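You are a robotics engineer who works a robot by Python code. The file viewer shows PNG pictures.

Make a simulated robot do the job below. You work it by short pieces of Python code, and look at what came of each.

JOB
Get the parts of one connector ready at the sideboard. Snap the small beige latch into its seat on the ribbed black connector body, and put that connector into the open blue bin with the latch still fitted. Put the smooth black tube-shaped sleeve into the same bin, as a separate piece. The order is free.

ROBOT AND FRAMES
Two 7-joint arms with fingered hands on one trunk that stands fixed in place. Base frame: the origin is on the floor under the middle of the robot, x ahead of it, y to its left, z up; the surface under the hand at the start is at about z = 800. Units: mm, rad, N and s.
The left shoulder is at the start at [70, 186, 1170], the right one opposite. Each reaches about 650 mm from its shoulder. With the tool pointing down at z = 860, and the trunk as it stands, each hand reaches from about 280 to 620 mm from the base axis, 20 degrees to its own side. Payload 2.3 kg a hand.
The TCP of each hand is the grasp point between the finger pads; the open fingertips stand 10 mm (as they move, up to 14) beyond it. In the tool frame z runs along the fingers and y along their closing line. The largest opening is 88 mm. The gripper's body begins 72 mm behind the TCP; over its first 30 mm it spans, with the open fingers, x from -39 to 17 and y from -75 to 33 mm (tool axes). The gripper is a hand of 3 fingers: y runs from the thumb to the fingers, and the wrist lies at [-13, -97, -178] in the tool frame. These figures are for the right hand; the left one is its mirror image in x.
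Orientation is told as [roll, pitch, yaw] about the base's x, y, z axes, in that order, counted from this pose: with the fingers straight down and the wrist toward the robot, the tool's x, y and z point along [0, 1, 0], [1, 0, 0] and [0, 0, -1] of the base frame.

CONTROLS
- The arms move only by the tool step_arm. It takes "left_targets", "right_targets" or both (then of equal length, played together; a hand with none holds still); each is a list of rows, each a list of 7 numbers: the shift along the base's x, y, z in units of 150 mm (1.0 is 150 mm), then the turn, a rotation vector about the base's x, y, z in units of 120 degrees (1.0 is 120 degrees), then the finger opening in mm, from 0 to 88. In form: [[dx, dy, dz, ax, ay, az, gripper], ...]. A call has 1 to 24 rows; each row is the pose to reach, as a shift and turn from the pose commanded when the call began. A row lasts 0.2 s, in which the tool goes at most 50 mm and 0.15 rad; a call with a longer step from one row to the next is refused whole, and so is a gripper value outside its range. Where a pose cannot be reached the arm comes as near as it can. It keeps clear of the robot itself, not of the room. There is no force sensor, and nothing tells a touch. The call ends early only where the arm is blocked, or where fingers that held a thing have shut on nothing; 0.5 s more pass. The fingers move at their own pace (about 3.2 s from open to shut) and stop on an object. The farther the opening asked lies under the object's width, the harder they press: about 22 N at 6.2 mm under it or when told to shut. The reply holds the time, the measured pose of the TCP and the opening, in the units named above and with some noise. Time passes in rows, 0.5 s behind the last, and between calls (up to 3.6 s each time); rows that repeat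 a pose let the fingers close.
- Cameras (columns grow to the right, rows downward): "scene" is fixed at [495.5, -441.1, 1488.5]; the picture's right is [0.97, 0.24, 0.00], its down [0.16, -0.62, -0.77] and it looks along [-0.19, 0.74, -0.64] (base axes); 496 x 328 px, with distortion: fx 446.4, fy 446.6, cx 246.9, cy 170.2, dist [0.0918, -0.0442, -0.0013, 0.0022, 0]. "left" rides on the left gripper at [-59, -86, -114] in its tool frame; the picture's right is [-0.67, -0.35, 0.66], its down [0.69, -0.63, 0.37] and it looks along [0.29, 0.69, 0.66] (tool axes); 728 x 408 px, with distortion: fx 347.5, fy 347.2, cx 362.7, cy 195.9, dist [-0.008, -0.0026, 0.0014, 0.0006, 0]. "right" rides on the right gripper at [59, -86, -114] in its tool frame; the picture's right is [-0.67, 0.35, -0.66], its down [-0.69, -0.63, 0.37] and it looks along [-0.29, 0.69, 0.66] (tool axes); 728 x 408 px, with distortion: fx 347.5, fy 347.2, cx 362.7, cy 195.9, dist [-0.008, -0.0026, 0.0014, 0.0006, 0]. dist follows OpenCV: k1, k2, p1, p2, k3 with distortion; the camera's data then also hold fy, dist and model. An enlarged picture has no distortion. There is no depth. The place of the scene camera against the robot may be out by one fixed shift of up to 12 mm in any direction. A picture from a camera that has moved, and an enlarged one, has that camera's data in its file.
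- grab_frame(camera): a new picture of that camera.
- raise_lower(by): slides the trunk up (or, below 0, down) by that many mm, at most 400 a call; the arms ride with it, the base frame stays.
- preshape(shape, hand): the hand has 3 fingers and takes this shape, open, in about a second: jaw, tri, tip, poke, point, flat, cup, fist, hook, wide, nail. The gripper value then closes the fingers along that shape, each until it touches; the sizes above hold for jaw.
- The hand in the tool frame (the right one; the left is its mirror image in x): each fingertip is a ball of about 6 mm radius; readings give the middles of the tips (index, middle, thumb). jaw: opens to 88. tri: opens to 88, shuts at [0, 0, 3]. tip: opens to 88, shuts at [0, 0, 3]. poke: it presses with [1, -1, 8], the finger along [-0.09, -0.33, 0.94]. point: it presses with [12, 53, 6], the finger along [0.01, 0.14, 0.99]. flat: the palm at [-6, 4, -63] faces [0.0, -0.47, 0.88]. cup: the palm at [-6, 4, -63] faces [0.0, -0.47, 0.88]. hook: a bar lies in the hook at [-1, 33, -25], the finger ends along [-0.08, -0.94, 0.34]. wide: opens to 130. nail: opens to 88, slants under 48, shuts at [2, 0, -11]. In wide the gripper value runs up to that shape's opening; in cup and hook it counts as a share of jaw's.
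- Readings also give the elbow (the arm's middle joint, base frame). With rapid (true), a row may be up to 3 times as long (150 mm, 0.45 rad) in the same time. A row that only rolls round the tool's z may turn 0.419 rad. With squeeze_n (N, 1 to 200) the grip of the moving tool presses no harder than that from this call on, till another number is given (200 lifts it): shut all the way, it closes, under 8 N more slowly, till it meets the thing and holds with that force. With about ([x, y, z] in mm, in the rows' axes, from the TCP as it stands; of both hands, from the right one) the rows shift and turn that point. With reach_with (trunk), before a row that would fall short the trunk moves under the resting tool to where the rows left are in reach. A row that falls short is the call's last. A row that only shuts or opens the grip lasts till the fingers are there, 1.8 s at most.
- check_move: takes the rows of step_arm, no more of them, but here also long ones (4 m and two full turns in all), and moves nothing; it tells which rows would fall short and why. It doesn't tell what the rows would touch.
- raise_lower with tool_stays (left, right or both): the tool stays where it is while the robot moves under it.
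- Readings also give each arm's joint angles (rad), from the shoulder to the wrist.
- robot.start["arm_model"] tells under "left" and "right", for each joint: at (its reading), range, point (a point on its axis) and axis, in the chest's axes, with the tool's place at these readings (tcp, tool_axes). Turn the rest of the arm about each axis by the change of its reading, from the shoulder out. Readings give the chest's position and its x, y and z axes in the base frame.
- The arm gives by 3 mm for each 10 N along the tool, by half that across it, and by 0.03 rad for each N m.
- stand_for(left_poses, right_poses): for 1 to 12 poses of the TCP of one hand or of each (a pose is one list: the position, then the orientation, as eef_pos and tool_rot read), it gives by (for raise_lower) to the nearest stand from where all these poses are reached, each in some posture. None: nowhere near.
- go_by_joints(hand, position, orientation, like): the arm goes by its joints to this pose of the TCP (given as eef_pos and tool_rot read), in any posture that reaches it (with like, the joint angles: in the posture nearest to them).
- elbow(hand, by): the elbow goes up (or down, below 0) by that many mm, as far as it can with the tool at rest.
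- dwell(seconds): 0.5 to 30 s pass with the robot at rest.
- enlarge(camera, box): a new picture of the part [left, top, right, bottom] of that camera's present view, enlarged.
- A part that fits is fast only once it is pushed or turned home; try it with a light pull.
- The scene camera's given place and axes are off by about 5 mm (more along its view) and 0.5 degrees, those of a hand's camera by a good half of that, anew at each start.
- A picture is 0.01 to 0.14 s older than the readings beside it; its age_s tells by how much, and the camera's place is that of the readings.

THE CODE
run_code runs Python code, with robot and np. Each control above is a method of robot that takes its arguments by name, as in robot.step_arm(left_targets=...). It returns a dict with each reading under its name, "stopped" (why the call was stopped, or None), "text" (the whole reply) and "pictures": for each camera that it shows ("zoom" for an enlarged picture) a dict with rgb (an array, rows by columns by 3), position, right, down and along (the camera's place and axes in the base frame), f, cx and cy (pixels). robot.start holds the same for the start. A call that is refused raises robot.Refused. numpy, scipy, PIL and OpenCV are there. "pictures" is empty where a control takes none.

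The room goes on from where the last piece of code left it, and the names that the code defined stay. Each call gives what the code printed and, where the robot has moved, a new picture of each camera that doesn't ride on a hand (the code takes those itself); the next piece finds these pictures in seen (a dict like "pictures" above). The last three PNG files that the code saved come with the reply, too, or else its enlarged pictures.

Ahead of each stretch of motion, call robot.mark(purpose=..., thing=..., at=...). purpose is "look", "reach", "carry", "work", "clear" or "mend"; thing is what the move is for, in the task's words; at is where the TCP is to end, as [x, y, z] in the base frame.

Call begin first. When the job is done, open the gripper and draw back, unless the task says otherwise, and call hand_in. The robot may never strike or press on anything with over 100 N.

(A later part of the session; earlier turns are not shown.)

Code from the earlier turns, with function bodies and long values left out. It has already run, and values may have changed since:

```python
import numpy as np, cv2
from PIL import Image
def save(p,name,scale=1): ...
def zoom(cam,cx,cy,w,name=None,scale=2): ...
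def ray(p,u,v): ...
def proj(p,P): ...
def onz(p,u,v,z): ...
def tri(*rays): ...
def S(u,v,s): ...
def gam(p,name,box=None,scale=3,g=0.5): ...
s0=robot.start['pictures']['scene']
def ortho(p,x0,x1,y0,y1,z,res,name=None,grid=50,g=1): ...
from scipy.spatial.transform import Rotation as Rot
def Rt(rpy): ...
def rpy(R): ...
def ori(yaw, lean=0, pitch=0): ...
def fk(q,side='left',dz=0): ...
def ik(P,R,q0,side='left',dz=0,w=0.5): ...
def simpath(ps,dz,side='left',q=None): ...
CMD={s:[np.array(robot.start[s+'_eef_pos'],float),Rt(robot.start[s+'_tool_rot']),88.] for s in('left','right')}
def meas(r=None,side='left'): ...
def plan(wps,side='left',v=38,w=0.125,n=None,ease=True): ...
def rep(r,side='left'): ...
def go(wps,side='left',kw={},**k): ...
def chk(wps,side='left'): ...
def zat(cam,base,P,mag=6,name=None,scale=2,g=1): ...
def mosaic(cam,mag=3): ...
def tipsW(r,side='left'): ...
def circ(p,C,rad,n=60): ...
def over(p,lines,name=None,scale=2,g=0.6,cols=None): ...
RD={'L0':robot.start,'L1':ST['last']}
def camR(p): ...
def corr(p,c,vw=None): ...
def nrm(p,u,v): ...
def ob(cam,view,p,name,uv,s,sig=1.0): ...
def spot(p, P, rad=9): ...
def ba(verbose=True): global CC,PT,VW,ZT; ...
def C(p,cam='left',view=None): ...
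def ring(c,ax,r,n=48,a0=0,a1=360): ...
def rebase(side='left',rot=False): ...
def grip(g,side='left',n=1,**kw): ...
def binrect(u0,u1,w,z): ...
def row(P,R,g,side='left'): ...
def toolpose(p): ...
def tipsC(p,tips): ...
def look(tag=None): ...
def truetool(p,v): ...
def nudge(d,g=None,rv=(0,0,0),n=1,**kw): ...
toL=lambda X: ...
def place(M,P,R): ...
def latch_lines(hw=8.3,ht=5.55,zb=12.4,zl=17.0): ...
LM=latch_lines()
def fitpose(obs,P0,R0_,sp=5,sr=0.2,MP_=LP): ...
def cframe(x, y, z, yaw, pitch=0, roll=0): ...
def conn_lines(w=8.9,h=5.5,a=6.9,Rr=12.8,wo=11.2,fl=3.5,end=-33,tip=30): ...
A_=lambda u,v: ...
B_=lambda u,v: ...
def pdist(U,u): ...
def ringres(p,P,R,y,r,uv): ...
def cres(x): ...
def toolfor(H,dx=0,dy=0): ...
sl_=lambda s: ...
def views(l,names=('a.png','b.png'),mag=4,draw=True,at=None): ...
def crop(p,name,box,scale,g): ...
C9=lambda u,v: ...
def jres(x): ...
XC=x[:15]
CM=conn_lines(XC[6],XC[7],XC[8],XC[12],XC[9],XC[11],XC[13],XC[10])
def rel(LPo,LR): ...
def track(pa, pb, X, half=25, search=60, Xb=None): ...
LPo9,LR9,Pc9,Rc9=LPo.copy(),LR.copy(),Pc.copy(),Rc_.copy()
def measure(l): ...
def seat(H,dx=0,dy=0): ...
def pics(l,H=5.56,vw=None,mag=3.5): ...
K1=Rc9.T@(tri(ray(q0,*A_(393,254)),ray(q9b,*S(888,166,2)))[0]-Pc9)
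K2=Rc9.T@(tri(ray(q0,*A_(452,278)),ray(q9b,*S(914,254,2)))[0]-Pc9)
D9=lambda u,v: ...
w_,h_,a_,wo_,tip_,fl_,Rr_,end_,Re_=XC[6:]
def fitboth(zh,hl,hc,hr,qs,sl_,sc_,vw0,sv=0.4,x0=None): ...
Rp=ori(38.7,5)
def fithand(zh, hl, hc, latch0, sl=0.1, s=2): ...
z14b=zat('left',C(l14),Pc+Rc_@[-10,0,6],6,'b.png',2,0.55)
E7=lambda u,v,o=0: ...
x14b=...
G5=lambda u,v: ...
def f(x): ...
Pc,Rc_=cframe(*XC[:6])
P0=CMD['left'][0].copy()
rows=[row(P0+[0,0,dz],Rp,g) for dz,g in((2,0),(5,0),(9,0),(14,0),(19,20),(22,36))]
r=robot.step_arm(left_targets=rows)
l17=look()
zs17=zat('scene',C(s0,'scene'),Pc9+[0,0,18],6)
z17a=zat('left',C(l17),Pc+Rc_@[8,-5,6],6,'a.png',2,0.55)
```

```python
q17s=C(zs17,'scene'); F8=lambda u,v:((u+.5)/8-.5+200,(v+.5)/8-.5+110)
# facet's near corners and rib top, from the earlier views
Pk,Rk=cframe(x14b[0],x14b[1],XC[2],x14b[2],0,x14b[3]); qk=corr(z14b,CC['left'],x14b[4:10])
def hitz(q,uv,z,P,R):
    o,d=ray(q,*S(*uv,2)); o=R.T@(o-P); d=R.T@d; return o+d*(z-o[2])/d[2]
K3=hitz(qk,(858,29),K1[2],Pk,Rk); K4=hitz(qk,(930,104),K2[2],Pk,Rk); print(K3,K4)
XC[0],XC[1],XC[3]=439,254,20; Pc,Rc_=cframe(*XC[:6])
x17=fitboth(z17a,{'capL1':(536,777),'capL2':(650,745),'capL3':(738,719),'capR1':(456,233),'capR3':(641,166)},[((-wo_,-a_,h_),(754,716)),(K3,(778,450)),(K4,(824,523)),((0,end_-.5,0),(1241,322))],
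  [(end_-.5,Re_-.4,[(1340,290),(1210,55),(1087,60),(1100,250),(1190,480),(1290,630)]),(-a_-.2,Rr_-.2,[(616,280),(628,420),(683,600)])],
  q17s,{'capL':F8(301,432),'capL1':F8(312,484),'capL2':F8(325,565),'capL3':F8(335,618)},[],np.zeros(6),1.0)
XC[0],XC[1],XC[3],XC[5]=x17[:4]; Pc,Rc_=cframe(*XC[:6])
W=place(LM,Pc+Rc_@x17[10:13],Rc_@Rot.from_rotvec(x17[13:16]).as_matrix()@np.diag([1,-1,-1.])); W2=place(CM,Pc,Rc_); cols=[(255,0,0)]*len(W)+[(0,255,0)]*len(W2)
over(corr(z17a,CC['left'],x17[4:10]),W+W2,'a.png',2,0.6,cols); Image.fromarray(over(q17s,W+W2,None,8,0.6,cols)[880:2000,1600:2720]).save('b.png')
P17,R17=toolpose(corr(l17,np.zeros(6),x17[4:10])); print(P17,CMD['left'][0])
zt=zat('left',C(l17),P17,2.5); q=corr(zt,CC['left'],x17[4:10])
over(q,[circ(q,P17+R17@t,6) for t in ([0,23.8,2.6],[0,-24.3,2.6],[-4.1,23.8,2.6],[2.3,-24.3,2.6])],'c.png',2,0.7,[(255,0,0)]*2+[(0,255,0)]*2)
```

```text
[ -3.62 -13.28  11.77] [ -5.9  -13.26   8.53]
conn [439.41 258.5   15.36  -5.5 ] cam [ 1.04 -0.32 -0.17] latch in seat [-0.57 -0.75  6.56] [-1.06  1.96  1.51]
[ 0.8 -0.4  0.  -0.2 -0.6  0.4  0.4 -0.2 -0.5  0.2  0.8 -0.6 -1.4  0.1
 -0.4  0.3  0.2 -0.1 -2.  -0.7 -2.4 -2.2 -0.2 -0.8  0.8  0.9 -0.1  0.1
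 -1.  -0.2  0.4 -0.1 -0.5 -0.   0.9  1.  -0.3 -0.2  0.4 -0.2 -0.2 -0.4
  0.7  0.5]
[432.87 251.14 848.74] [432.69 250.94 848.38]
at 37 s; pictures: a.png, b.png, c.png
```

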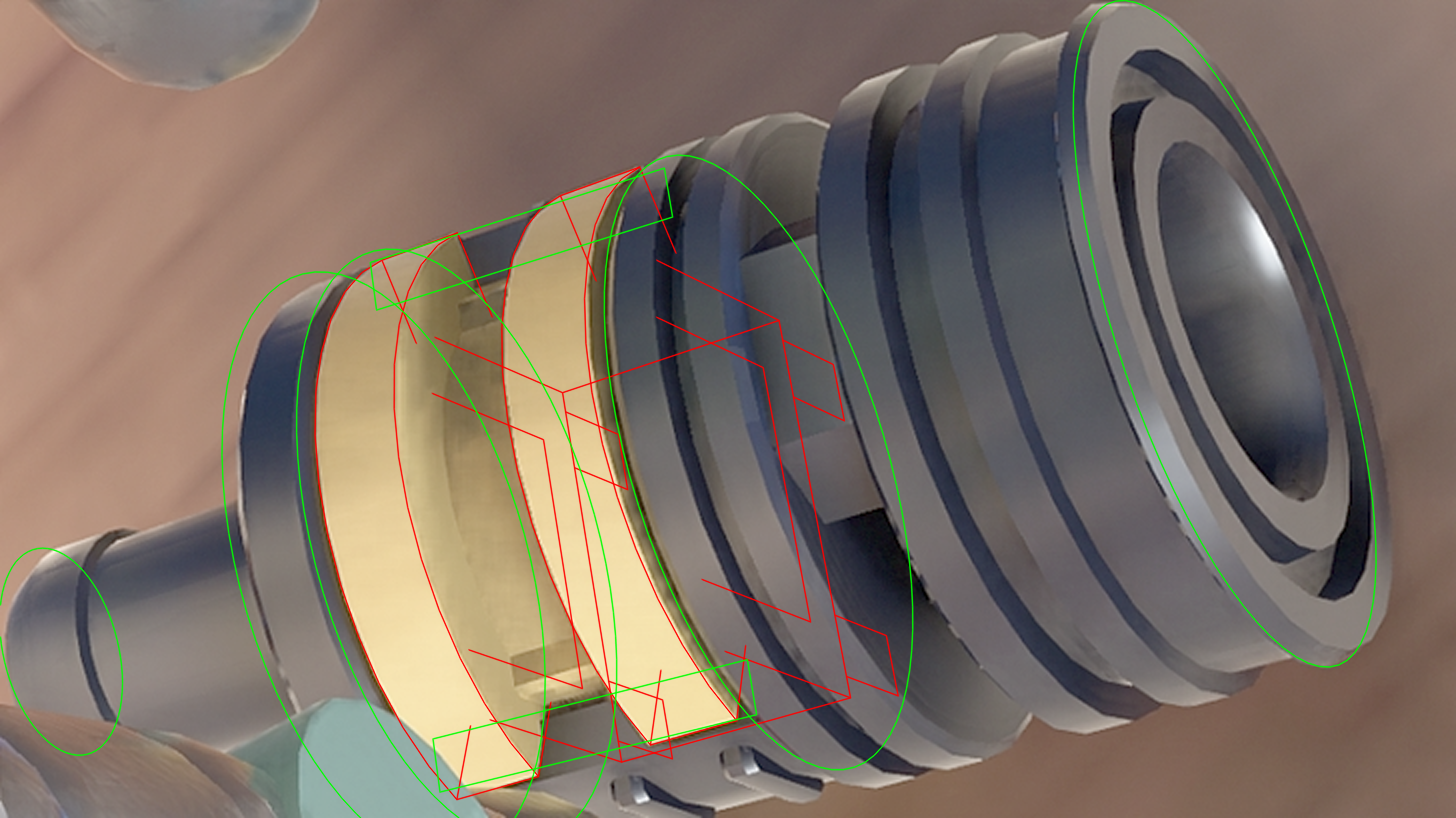

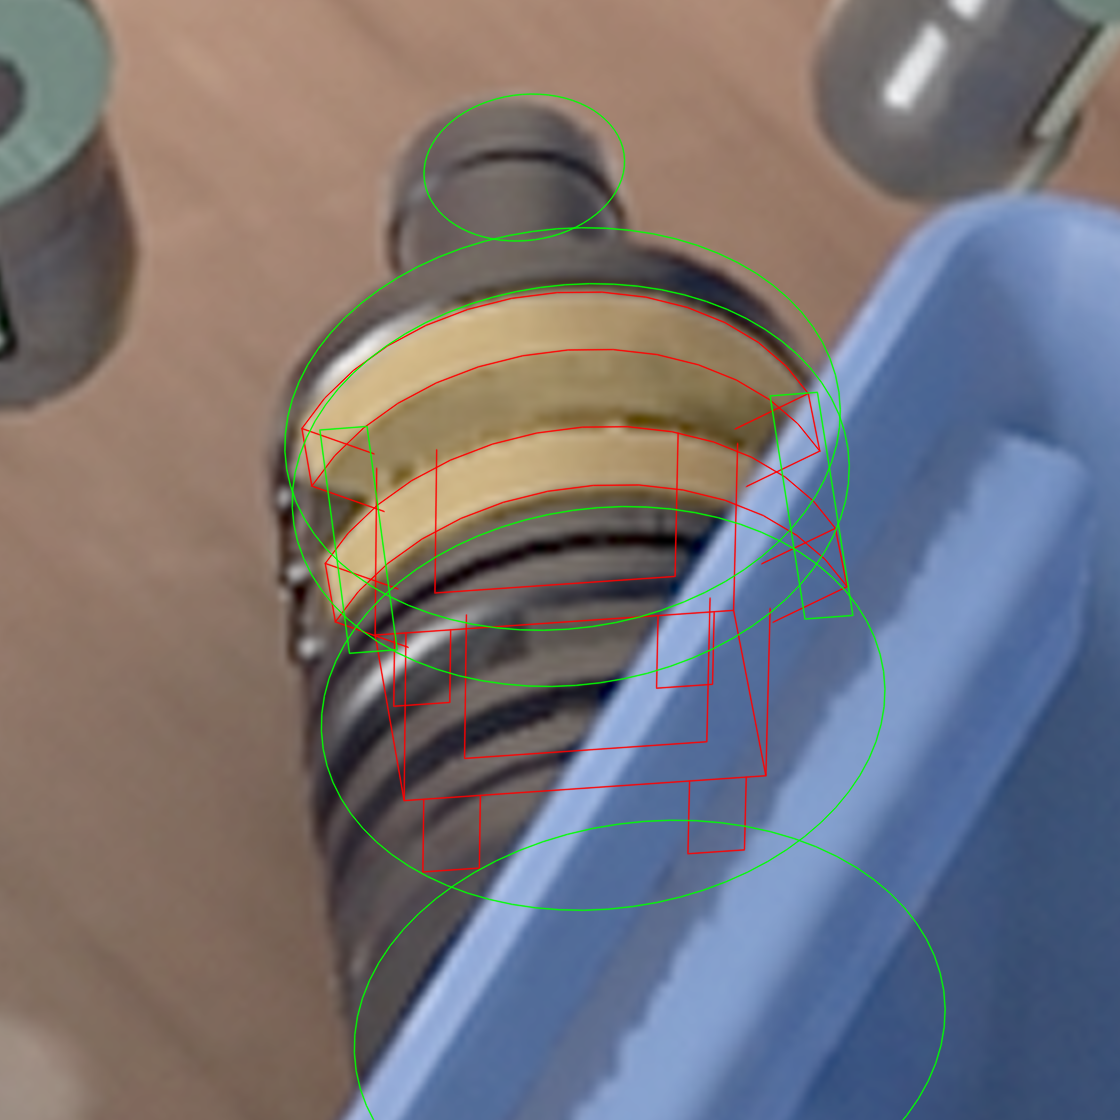

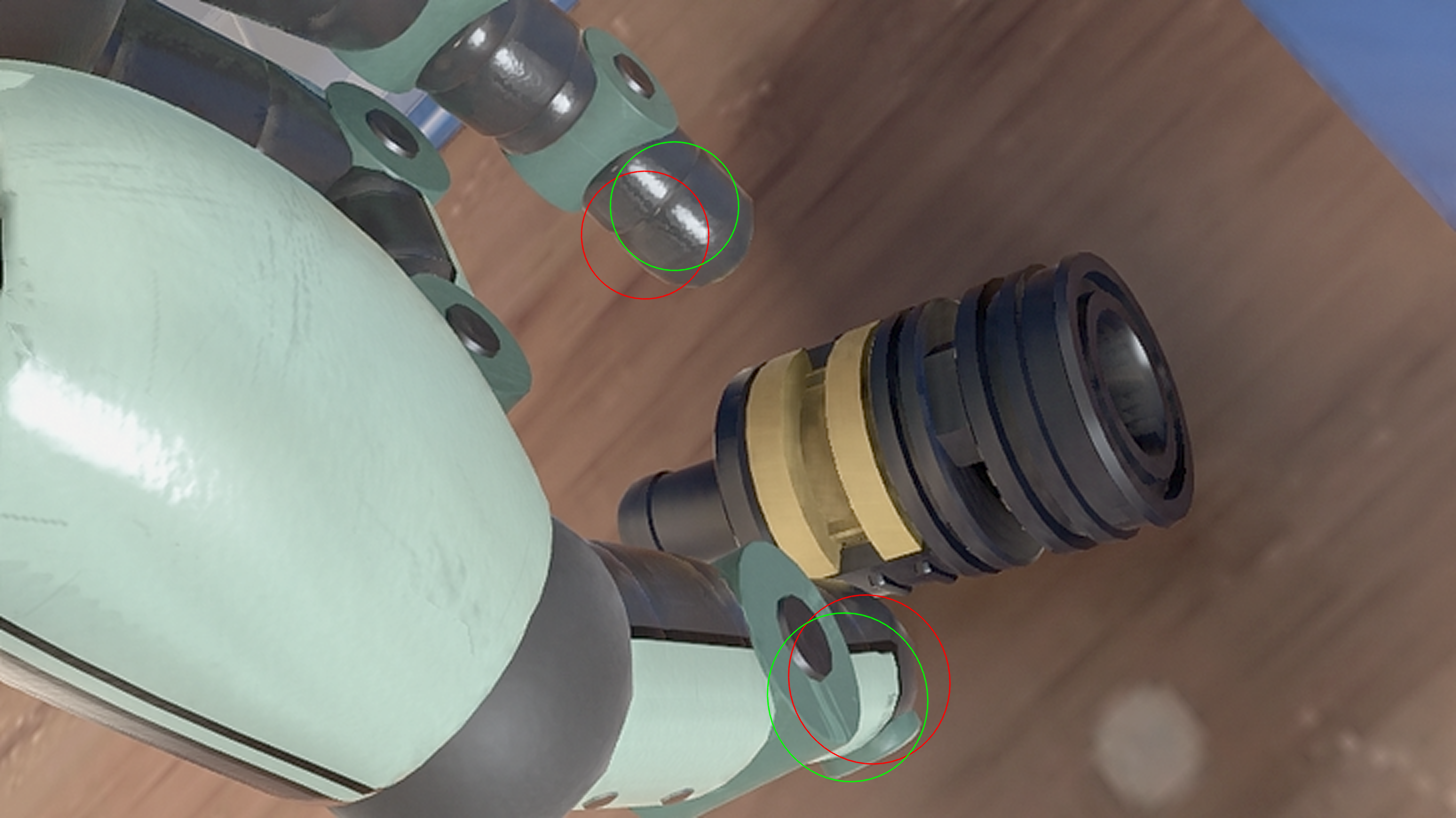

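```python
Xb=np.array([0,23.5,0.]); ub=proj(q17s,Pc+Rc_@Xb)[0]; ub[0]=F8(507,225)[0]
x17=fitboth(z17a,{'capL1':(536,777),'capL2':(650,745),'capL3':(738,719),'capR1':(456,233),'capR3':(641,166)},[((-wo_,-a_,h_),(754,716)),(K3,(778,450)),(K4,(824,523)),((0,end_-.5,0),(1241,322))],
  [(end_-.5,Re_-.2,[(1340,290),(1210,55),(1087,60),(1100,250),(1190,480),(1290,630)]),(-a_-.2,Rr_-.2,[(616,280),(628,420),(683,600)]),(a_+.4,Rr_-.1,[(293,385),(300,510),(340,650)])],
  q17s,{'capL':F8(301,432),'capL1':F8(312,484),'capL2':F8(325,565),'capL3':F8(335,618)},[(Xb,ub)],np.zeros(6),1.0)
XC[0],XC[1],XC[3],XC[5]=x17[:4]; Pc,Rc_=cframe(*XC[:6])
Pla=Pc+Rc_@x17[10:13]; Rla=Rc_@Rot.from_rotvec(x17[13:16]).as_matrix(); print(Pla,Rot.from_matrix(Rla).as_euler('ZXY',degrees=True))
yawL,_,rollL=Rot.from_matrix(Rla).as_euler('ZXY',degrees=True)
Rq_=ori(yawL,5,rollL); print(Rq_@[0,1,0],Rla@[1,0,0])
Pq_=Pla+Rla@[-0.4,0.25,5.6]; print(Pq_)
CMD['left'][0]=toolpose(corr(l17,np.zeros(6),x17[4:10]))[0]
robot.mark(purpose='reach',thing='small beige latch',at=list(map(float,Pq_)))
r=go([(Pq_+[0,0,14],Rq_,32),(Pq_,Rq_,32)],v=7); RD['L18']=r
l18=look()
z18=zat('left',C(l18),Pla,3.5,'a.png',2,0.6)
zs18=zat('scene',C(s0,'scene'),Pc9+[0,0,18],6); crop(zs18,'b.png',(200,110,340,250),8,0.6)
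```

```text
conn [438.67 258.36  16.48  -3.57] cam [ 0.94 -0.39 -0.02] latch in seat [-0.08 -0.53  6.19] [-0.97 -0.06  0.32]
[ 0.7 -0.8 -0.1 -0.5 -0.7  0.2  0.4 -0.2 -0.5  0.4  1.5  0.8 -1.1 -0.9
 -0.   0.   0.3  0.4 -2.2 -1.4 -1.3 -2.  -0.7 -1.1  0.6  0.7 -0.2 -0.3
  0.6  1.1 -0.2 -0.9 -0.5  0.5 -0.4 -0.3 -0.4  1.1  0.9 -0.5  0.9 -0.4
 -0.   0.5  0.   0.1 -0.3 -0.   0.1]
[438.37 257.73 819.88] [16.74 -1.07 -3.63]
[0.95 0.29 0.06] [0.96 0.29 0.06]
[437.55 257.86 825.44]
8 rows
t 38.7 stopped None pos [436.7 257.4 824. ] err [-0.85 -0.46 -1.44] roterr [ 0.33 -0.01  0.21] gap 33.4
  q [1.833, 0.363, 0.04, 1.792, 0.009, 0.686, -0.075] elbow [281.1, 268.7, 1203.3] chest [5.4, 2.4, 1172.4] tips [[0.8, 21.9, 2.9], [6.9, -4.1, -39.8], [-0.3, -23.4, 2.4]]
tool(cam) [435.75 258.72 824.57] minus cmd [-1.8   0.87 -0.87] rot [0.29 0.12 0.08]
at 39 s; pictures: scene, a.png, b.png
```

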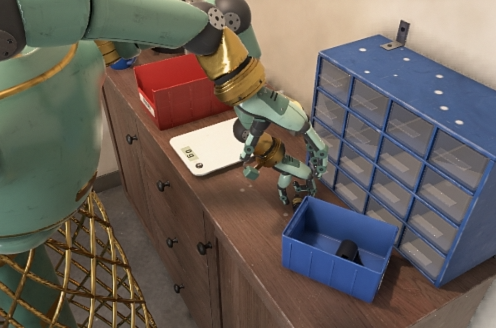

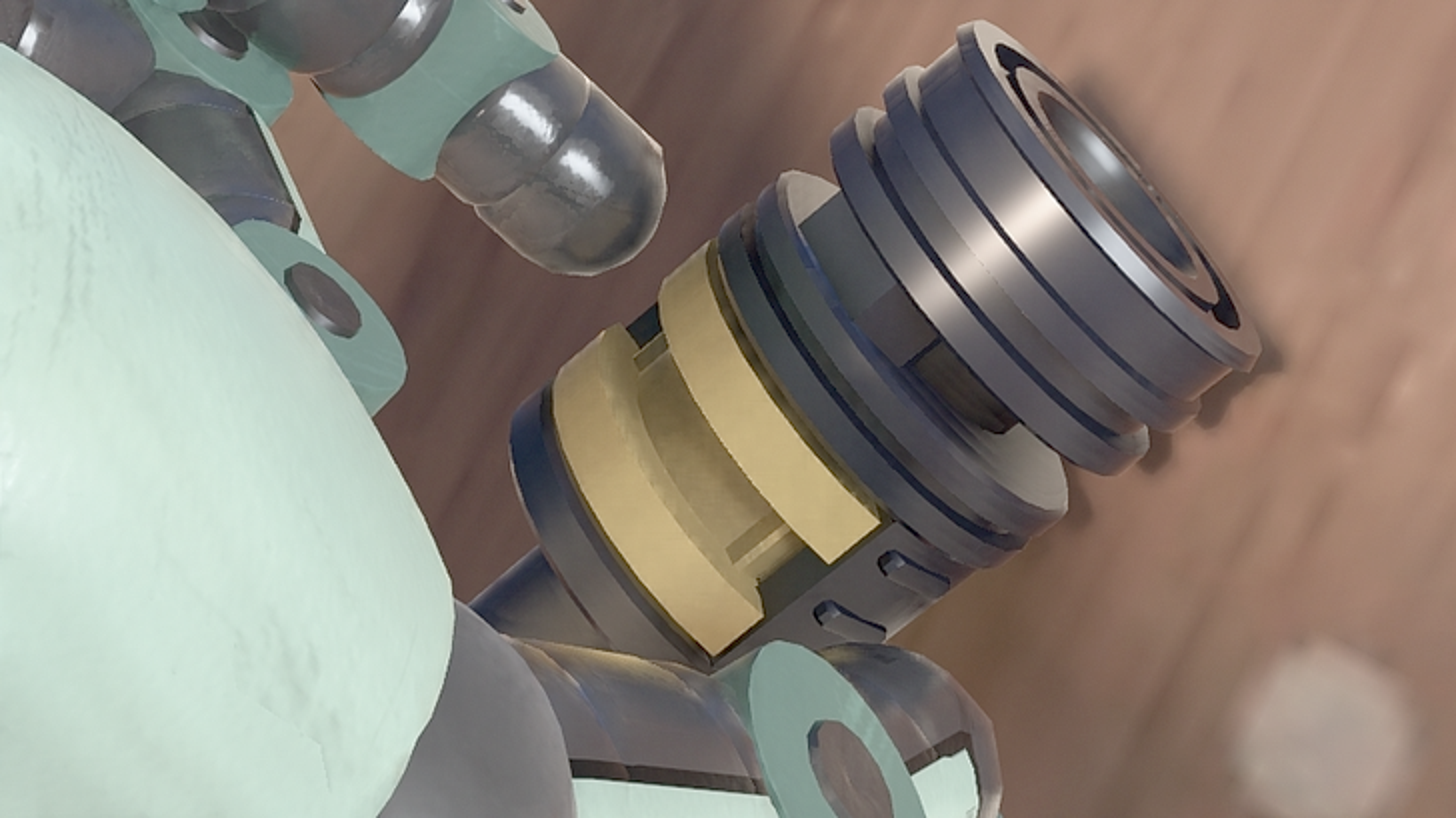

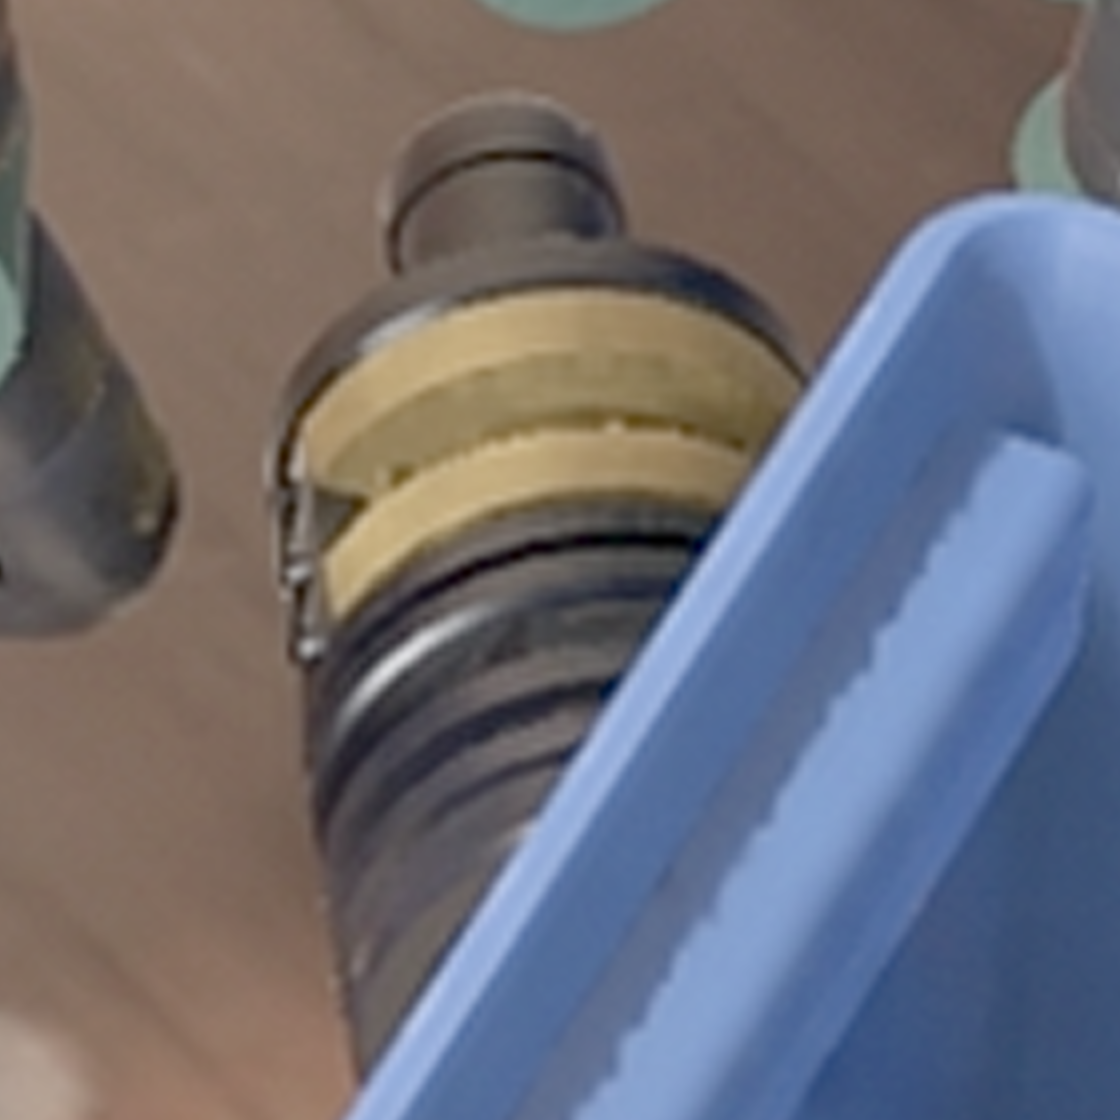

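```python
l18=look()
z18a=zat('left',C(l18),Pla+Rla@[-2,-2,0],6,'a.png',2,0.5)
```

```text
tool(cam) [435.75 258.72 824.57] minus cmd [-1.8   0.87 -0.87] rot [0.29 0.12 0.08]
at 39 s; pictures: a.png
```

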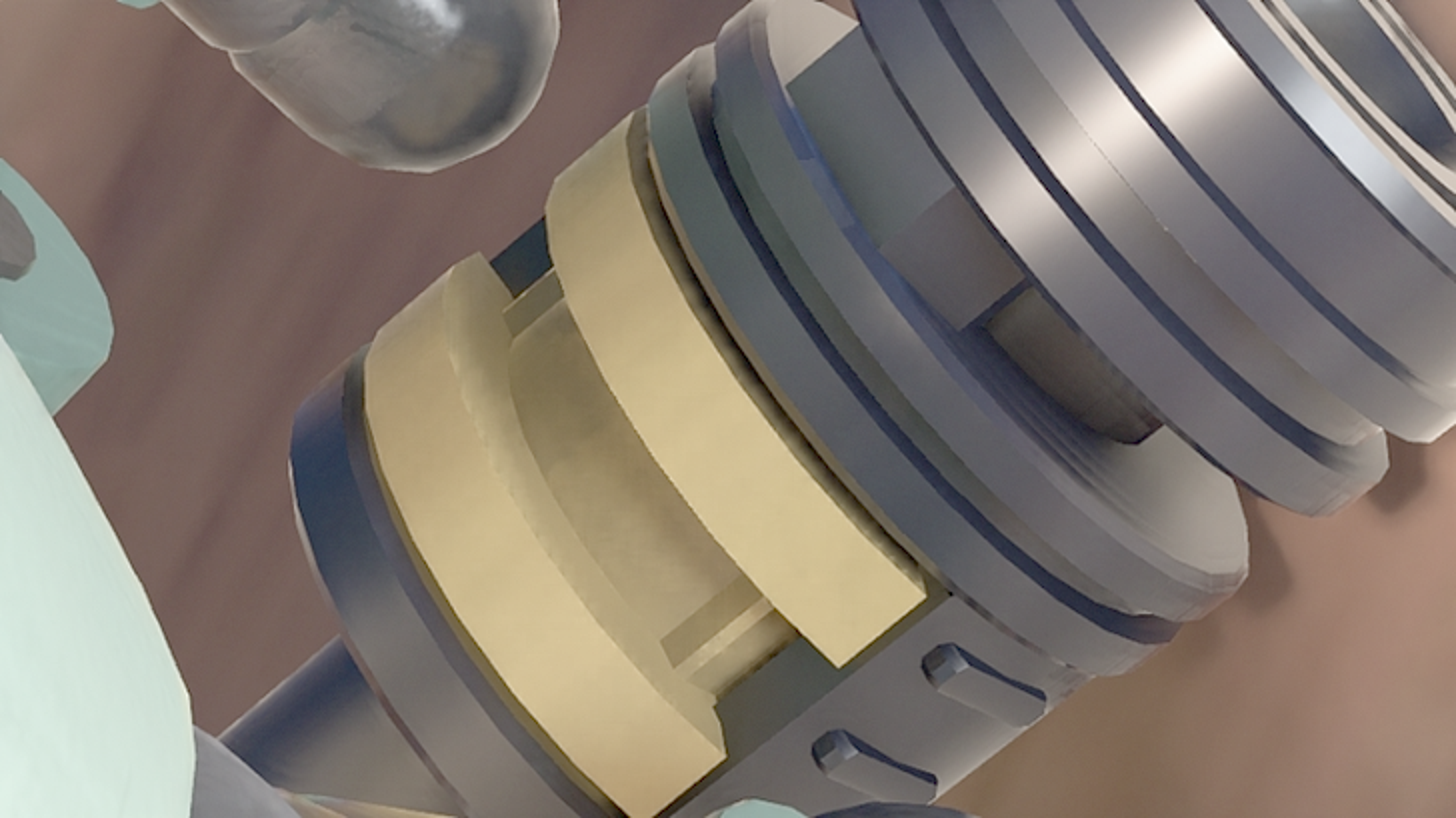

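```python
x18=fithand(z18a,{'capL1':(726,756),'capL2':(841,668),'capL3':(927,596),'capR1':(481,251)},[((-wo_,-a_,h_),(950,595)),(K3,(878,250)),(K4,(958,331))],x17[10:16],0.2)
P18,R18=toolpose(corr(l18,np.zeros(6),x18[:6])); print(P18,CMD['left'][0])
for t in ([0,21.9,2.9],[0,-22.9,2.2],[0,0,0]): print(Rla.T@(P18+R18@t-Pla),Rla.T@(CMD['left'][0]+R18@t-Pla))
q=C(zs18,'scene'); Image.fromarray(over(q,[circ(q,P18+R18@[0,-22.9,2.2],6.8)],None,8,0.6)[880:2000,1300:2420]).save('b.png')
```

```text
cam [ 1.12 -0.85  0.05] latch [-0.18 -0.49  6.14] [ 0.5  0.4 -0.3 -0.9 -0.1  0.5 -0.1 -0.2  0.4 -0.2  0.3  0.1 -0.6  0.1
  1.4 -1.1  0.1 -0.3 -0.5 -0.4 -0.5  0.2 -0.3  0.1  0.3 -0.1]
[437.05 257.75 824.66] [437.55 257.86 825.44]
[20.94  0.22  1.97] [21.5   0.17  2.71]
[-23.86   0.06   2.65] [-23.3   0.    3.4]
[-0.96  0.31  4.85] [-0.4   0.25  5.6 ]
at 39 s; pictures: b.png
```

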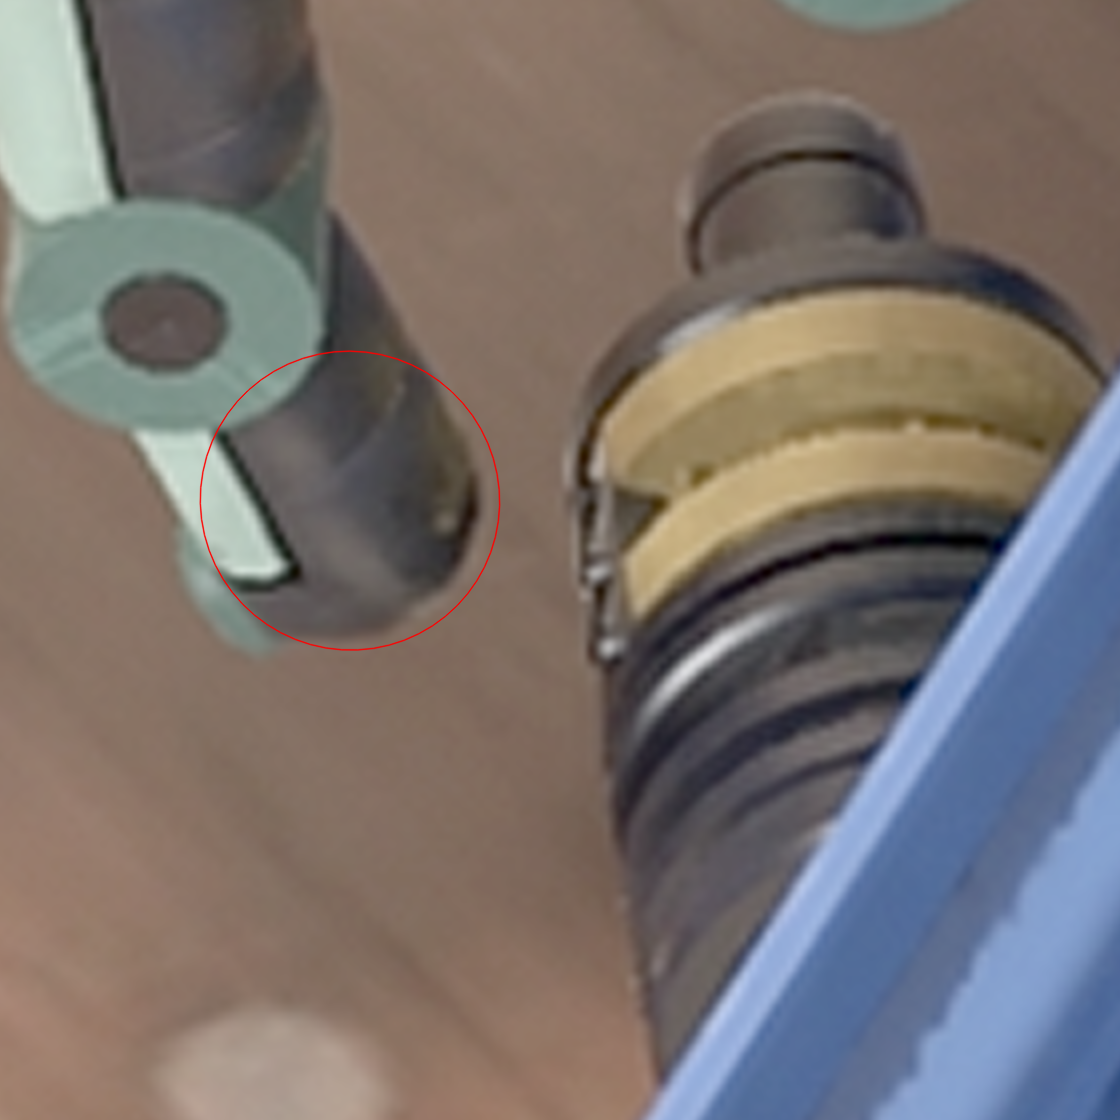

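```python
CMD['left'][0]=P18.copy()
d=Rla@[1.2,-0.1,1.4]
rows=[row(P18+d,Rq_,27),row(P18+d,Rq_,0),row(P18+d,Rq_,0)]
r=robot.step_arm(left_targets=rows,squeeze_n=4); CMD['left']=[P18+d,Rq_,0.]; rep(r); RD['L19']=r
l19=look()
z19=zat('left',C(l19),Pla,3.5,'a.png',2,0.6)
zs19=zat('scene',C(s0,'scene'),Pc9+[0,0,18],6); crop(zs19,'b.png',(180,110,320,250),8,0.6)
```

```text
t 40.6 stopped None pos [437.6 257.7 827.8] err [-0.53 -0.3   1.67] roterr [ 0.35 -0.07  0.21] gap 11.6
  q [1.843, 0.361, 0.037, 1.791, 0.012, 0.675, -0.075] elbow [280.5, 266.7, 1205.3] chest [5.7, 0.1, 1172.3] tips [[-0.2, 12.5, 2.6], [6.6, -3.2, -43.8], [-0.2, -12.6, 1.7]]
tool(cam) [436.57 256.71 827.9 ] minus cmd [-1.56 -1.29  1.77] rot [0.23 0.1  0.16]
at 41 s; pictures: scene, a.png, b.png
```

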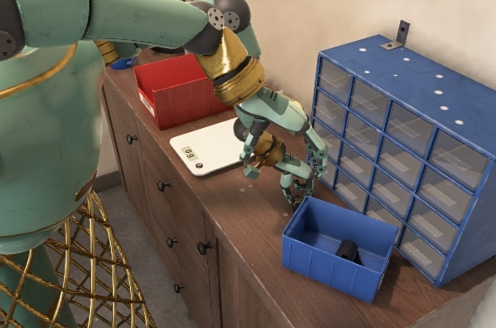

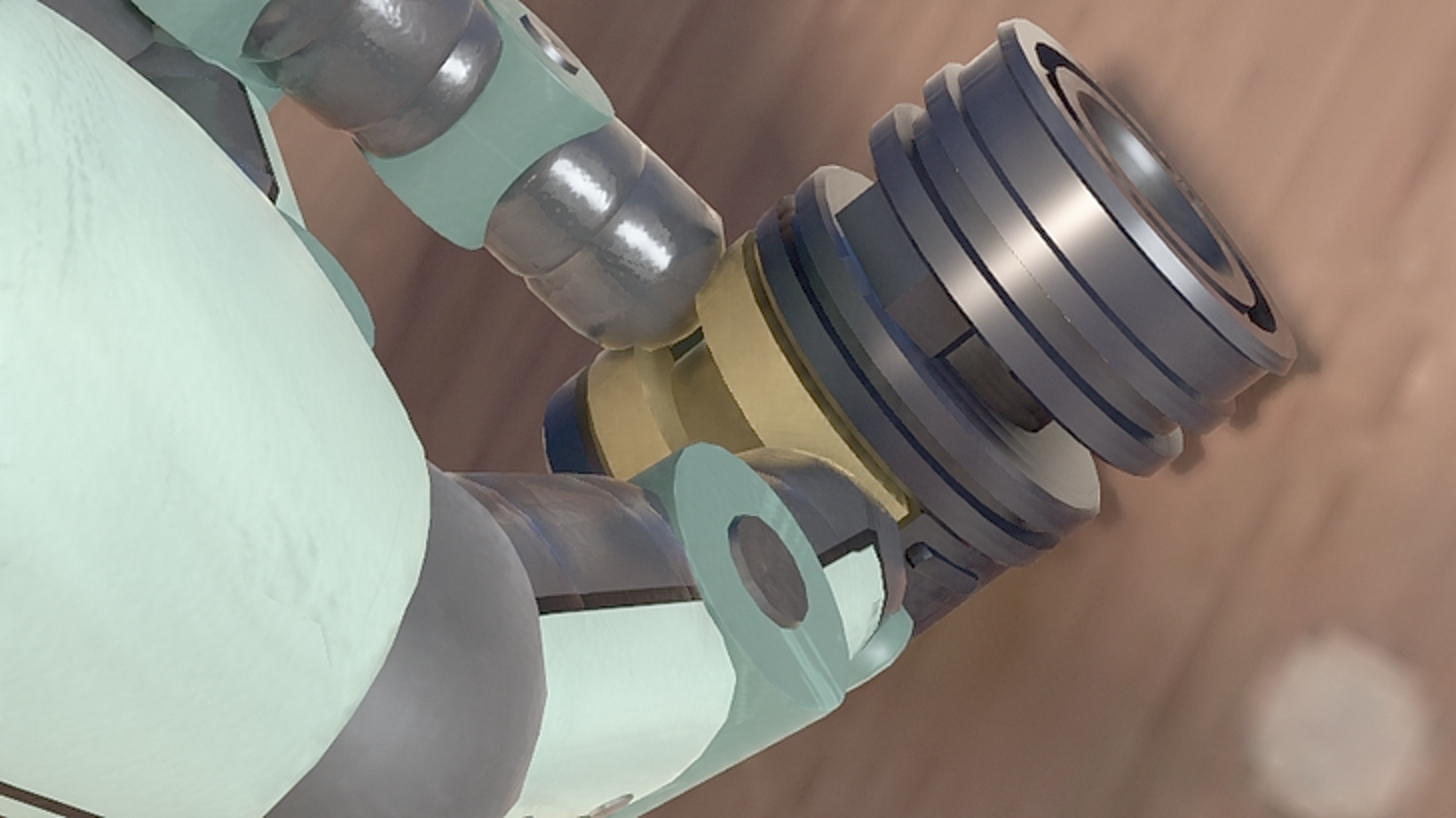

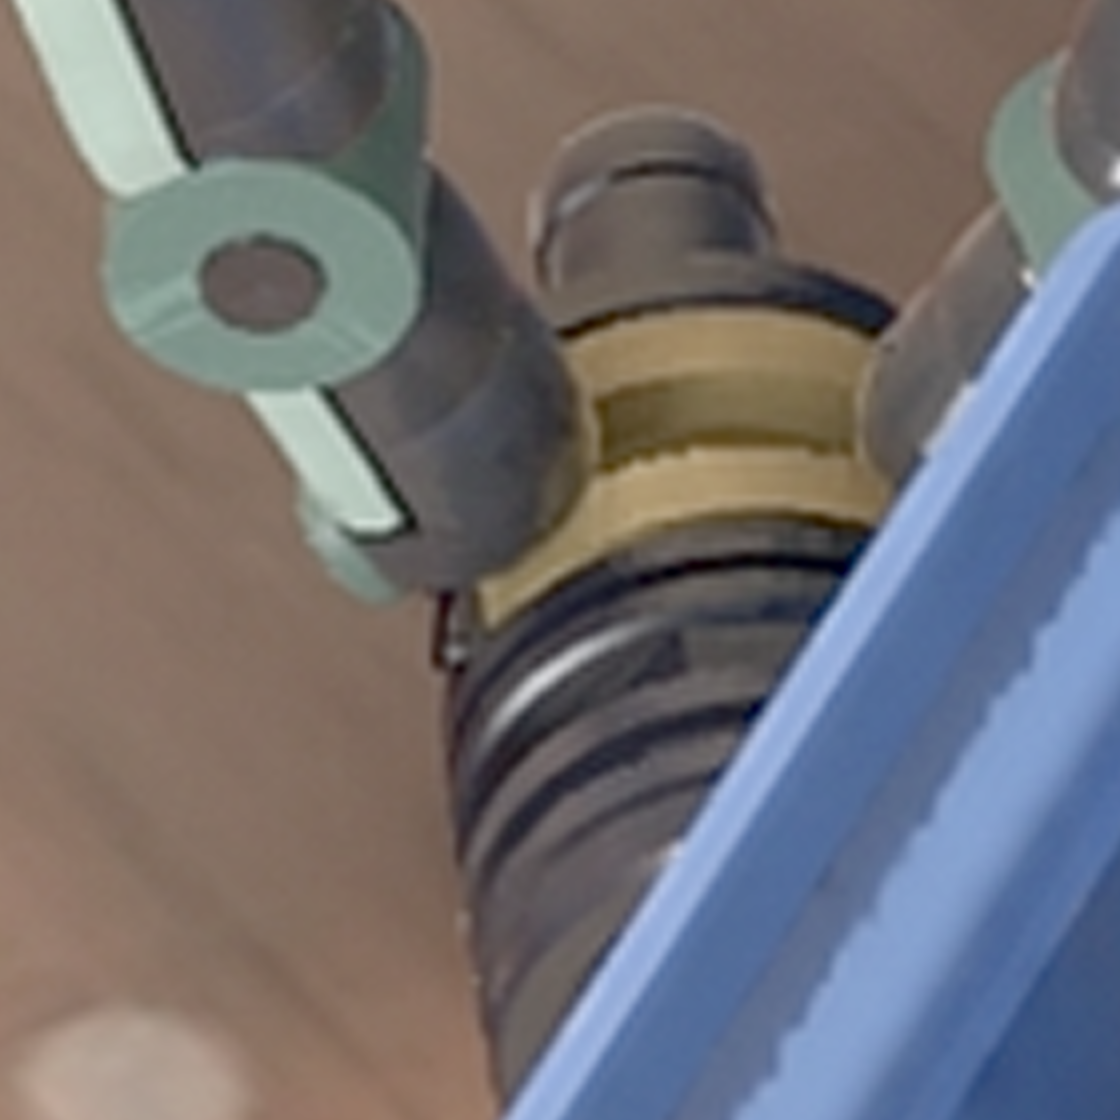

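```python
l19b=look()
z19b=zat('left',C(l19b),Pla,3.5)
print('change since',np.abs(z19b['rgb'].astype(float)-z19['rgb']).mean())
q18=corr(z18,CC['left'],x18[:6]); q19=C(z19b)
uvA,XA,_=spot(q18,PT['A'],7); uvA2,XA2,_=spot(q19,PT['A'],7); print(XA,XA2,PT['A'])
q19s=C(zs19,'scene'); G8=lambda u,v:((u+.5)/8-.5+180,(v+.5)/8-.5+110)
P19,R19=toolpose(l19b)
Image.fromarray(over(q19s,[circ(q19s,Pz+R19@t,6) for Pz in (CMD['left'][0],CMD['left'][0]+[0,0,1.8]) for t in ([0,12.5,2.8],[0,-12.6,2.0])],None,8,0.6,[(255,0,0)]*2+[(0,255,0)]*2)[880:2000,1440:2560]).save('b.png')
z19a=zat('left',C(l19b),Pla+Rla@[-2,-2,0],6,'a.png',2,0.5)
```

```text
tool(cam) [436.57 256.71 827.9 ] minus cmd [-1.56 -1.29  1.77] rot [0.23 0.1  0.16]
change since 0.8516304396499995
[416.66 232.79 800.62] [415.05 232.08 800.62] [416.31 233.13 800.62]
at 41 s; pictures: b.png, a.png
```

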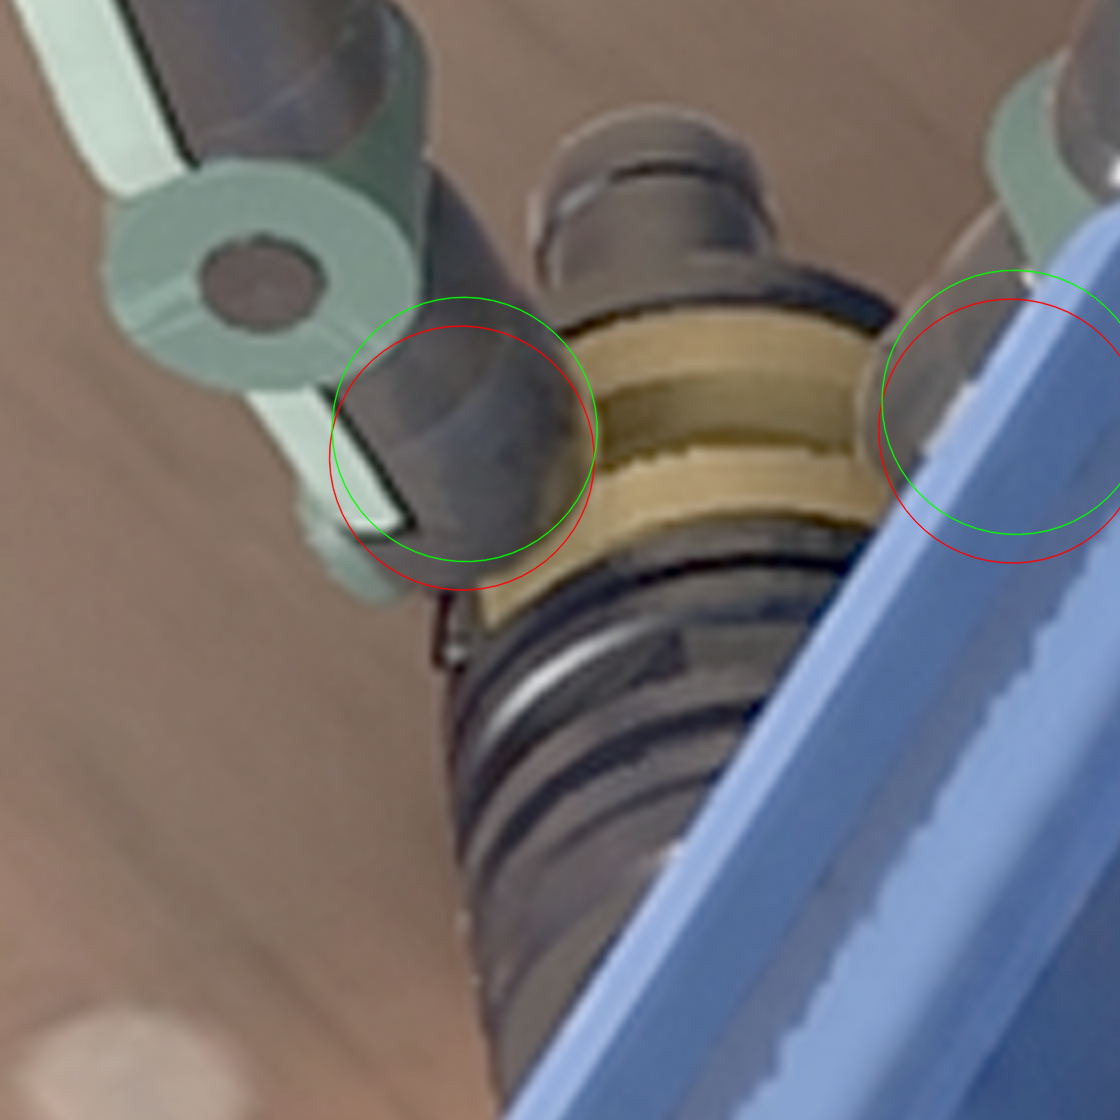

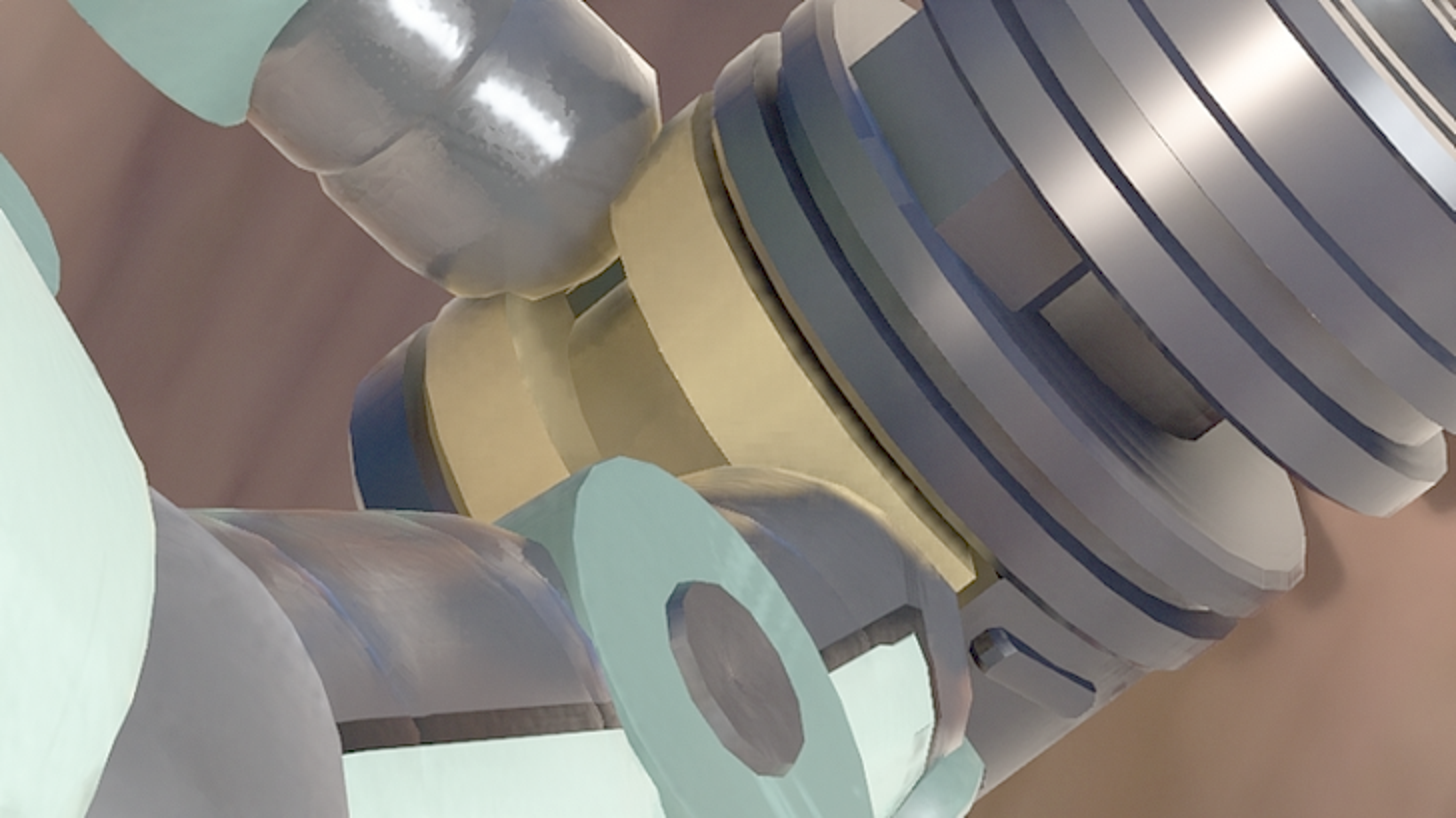

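```python
robot.mark(purpose='work',thing='small beige latch',at=list(map(float,CMD['left'][0]+[0,0,6])))
r=nudge([0,0,6],n=3); RD['L20']=r
l20=look()
z20=zat('left',C(l20),Pla,3.5,'a.png',2,0.6)
zs20=zat('scene',C(s0,'scene'),Pc9+[0,0,18],6); crop(zs20,'b.png',(180,110,320,250),8,0.6)
```

```text
t 41.7 stopped None pos [436.5 256.5 832.3] err [-1.63 -1.5   0.17] roterr [ 0.33 -0.01  0.21] gap 10.7
  q [1.866, 0.361, 0.031, 1.812, 0.017, 0.675, -0.079] elbow [282.5, 266.1, 1209.3] chest [5.6, 2.0, 1172.3] tips [[-1.2, 8.0, 1.8], [7.1, -2.8, -44.8], [-1.8, -8.5, 1.0]]
tool(cam) [438.26 257.92 831.54] minus cmd [ 0.13 -0.08 -0.6 ] rot [0.15 0.07 0.07]
at 42 s; pictures: scene, a.png, b.png
```

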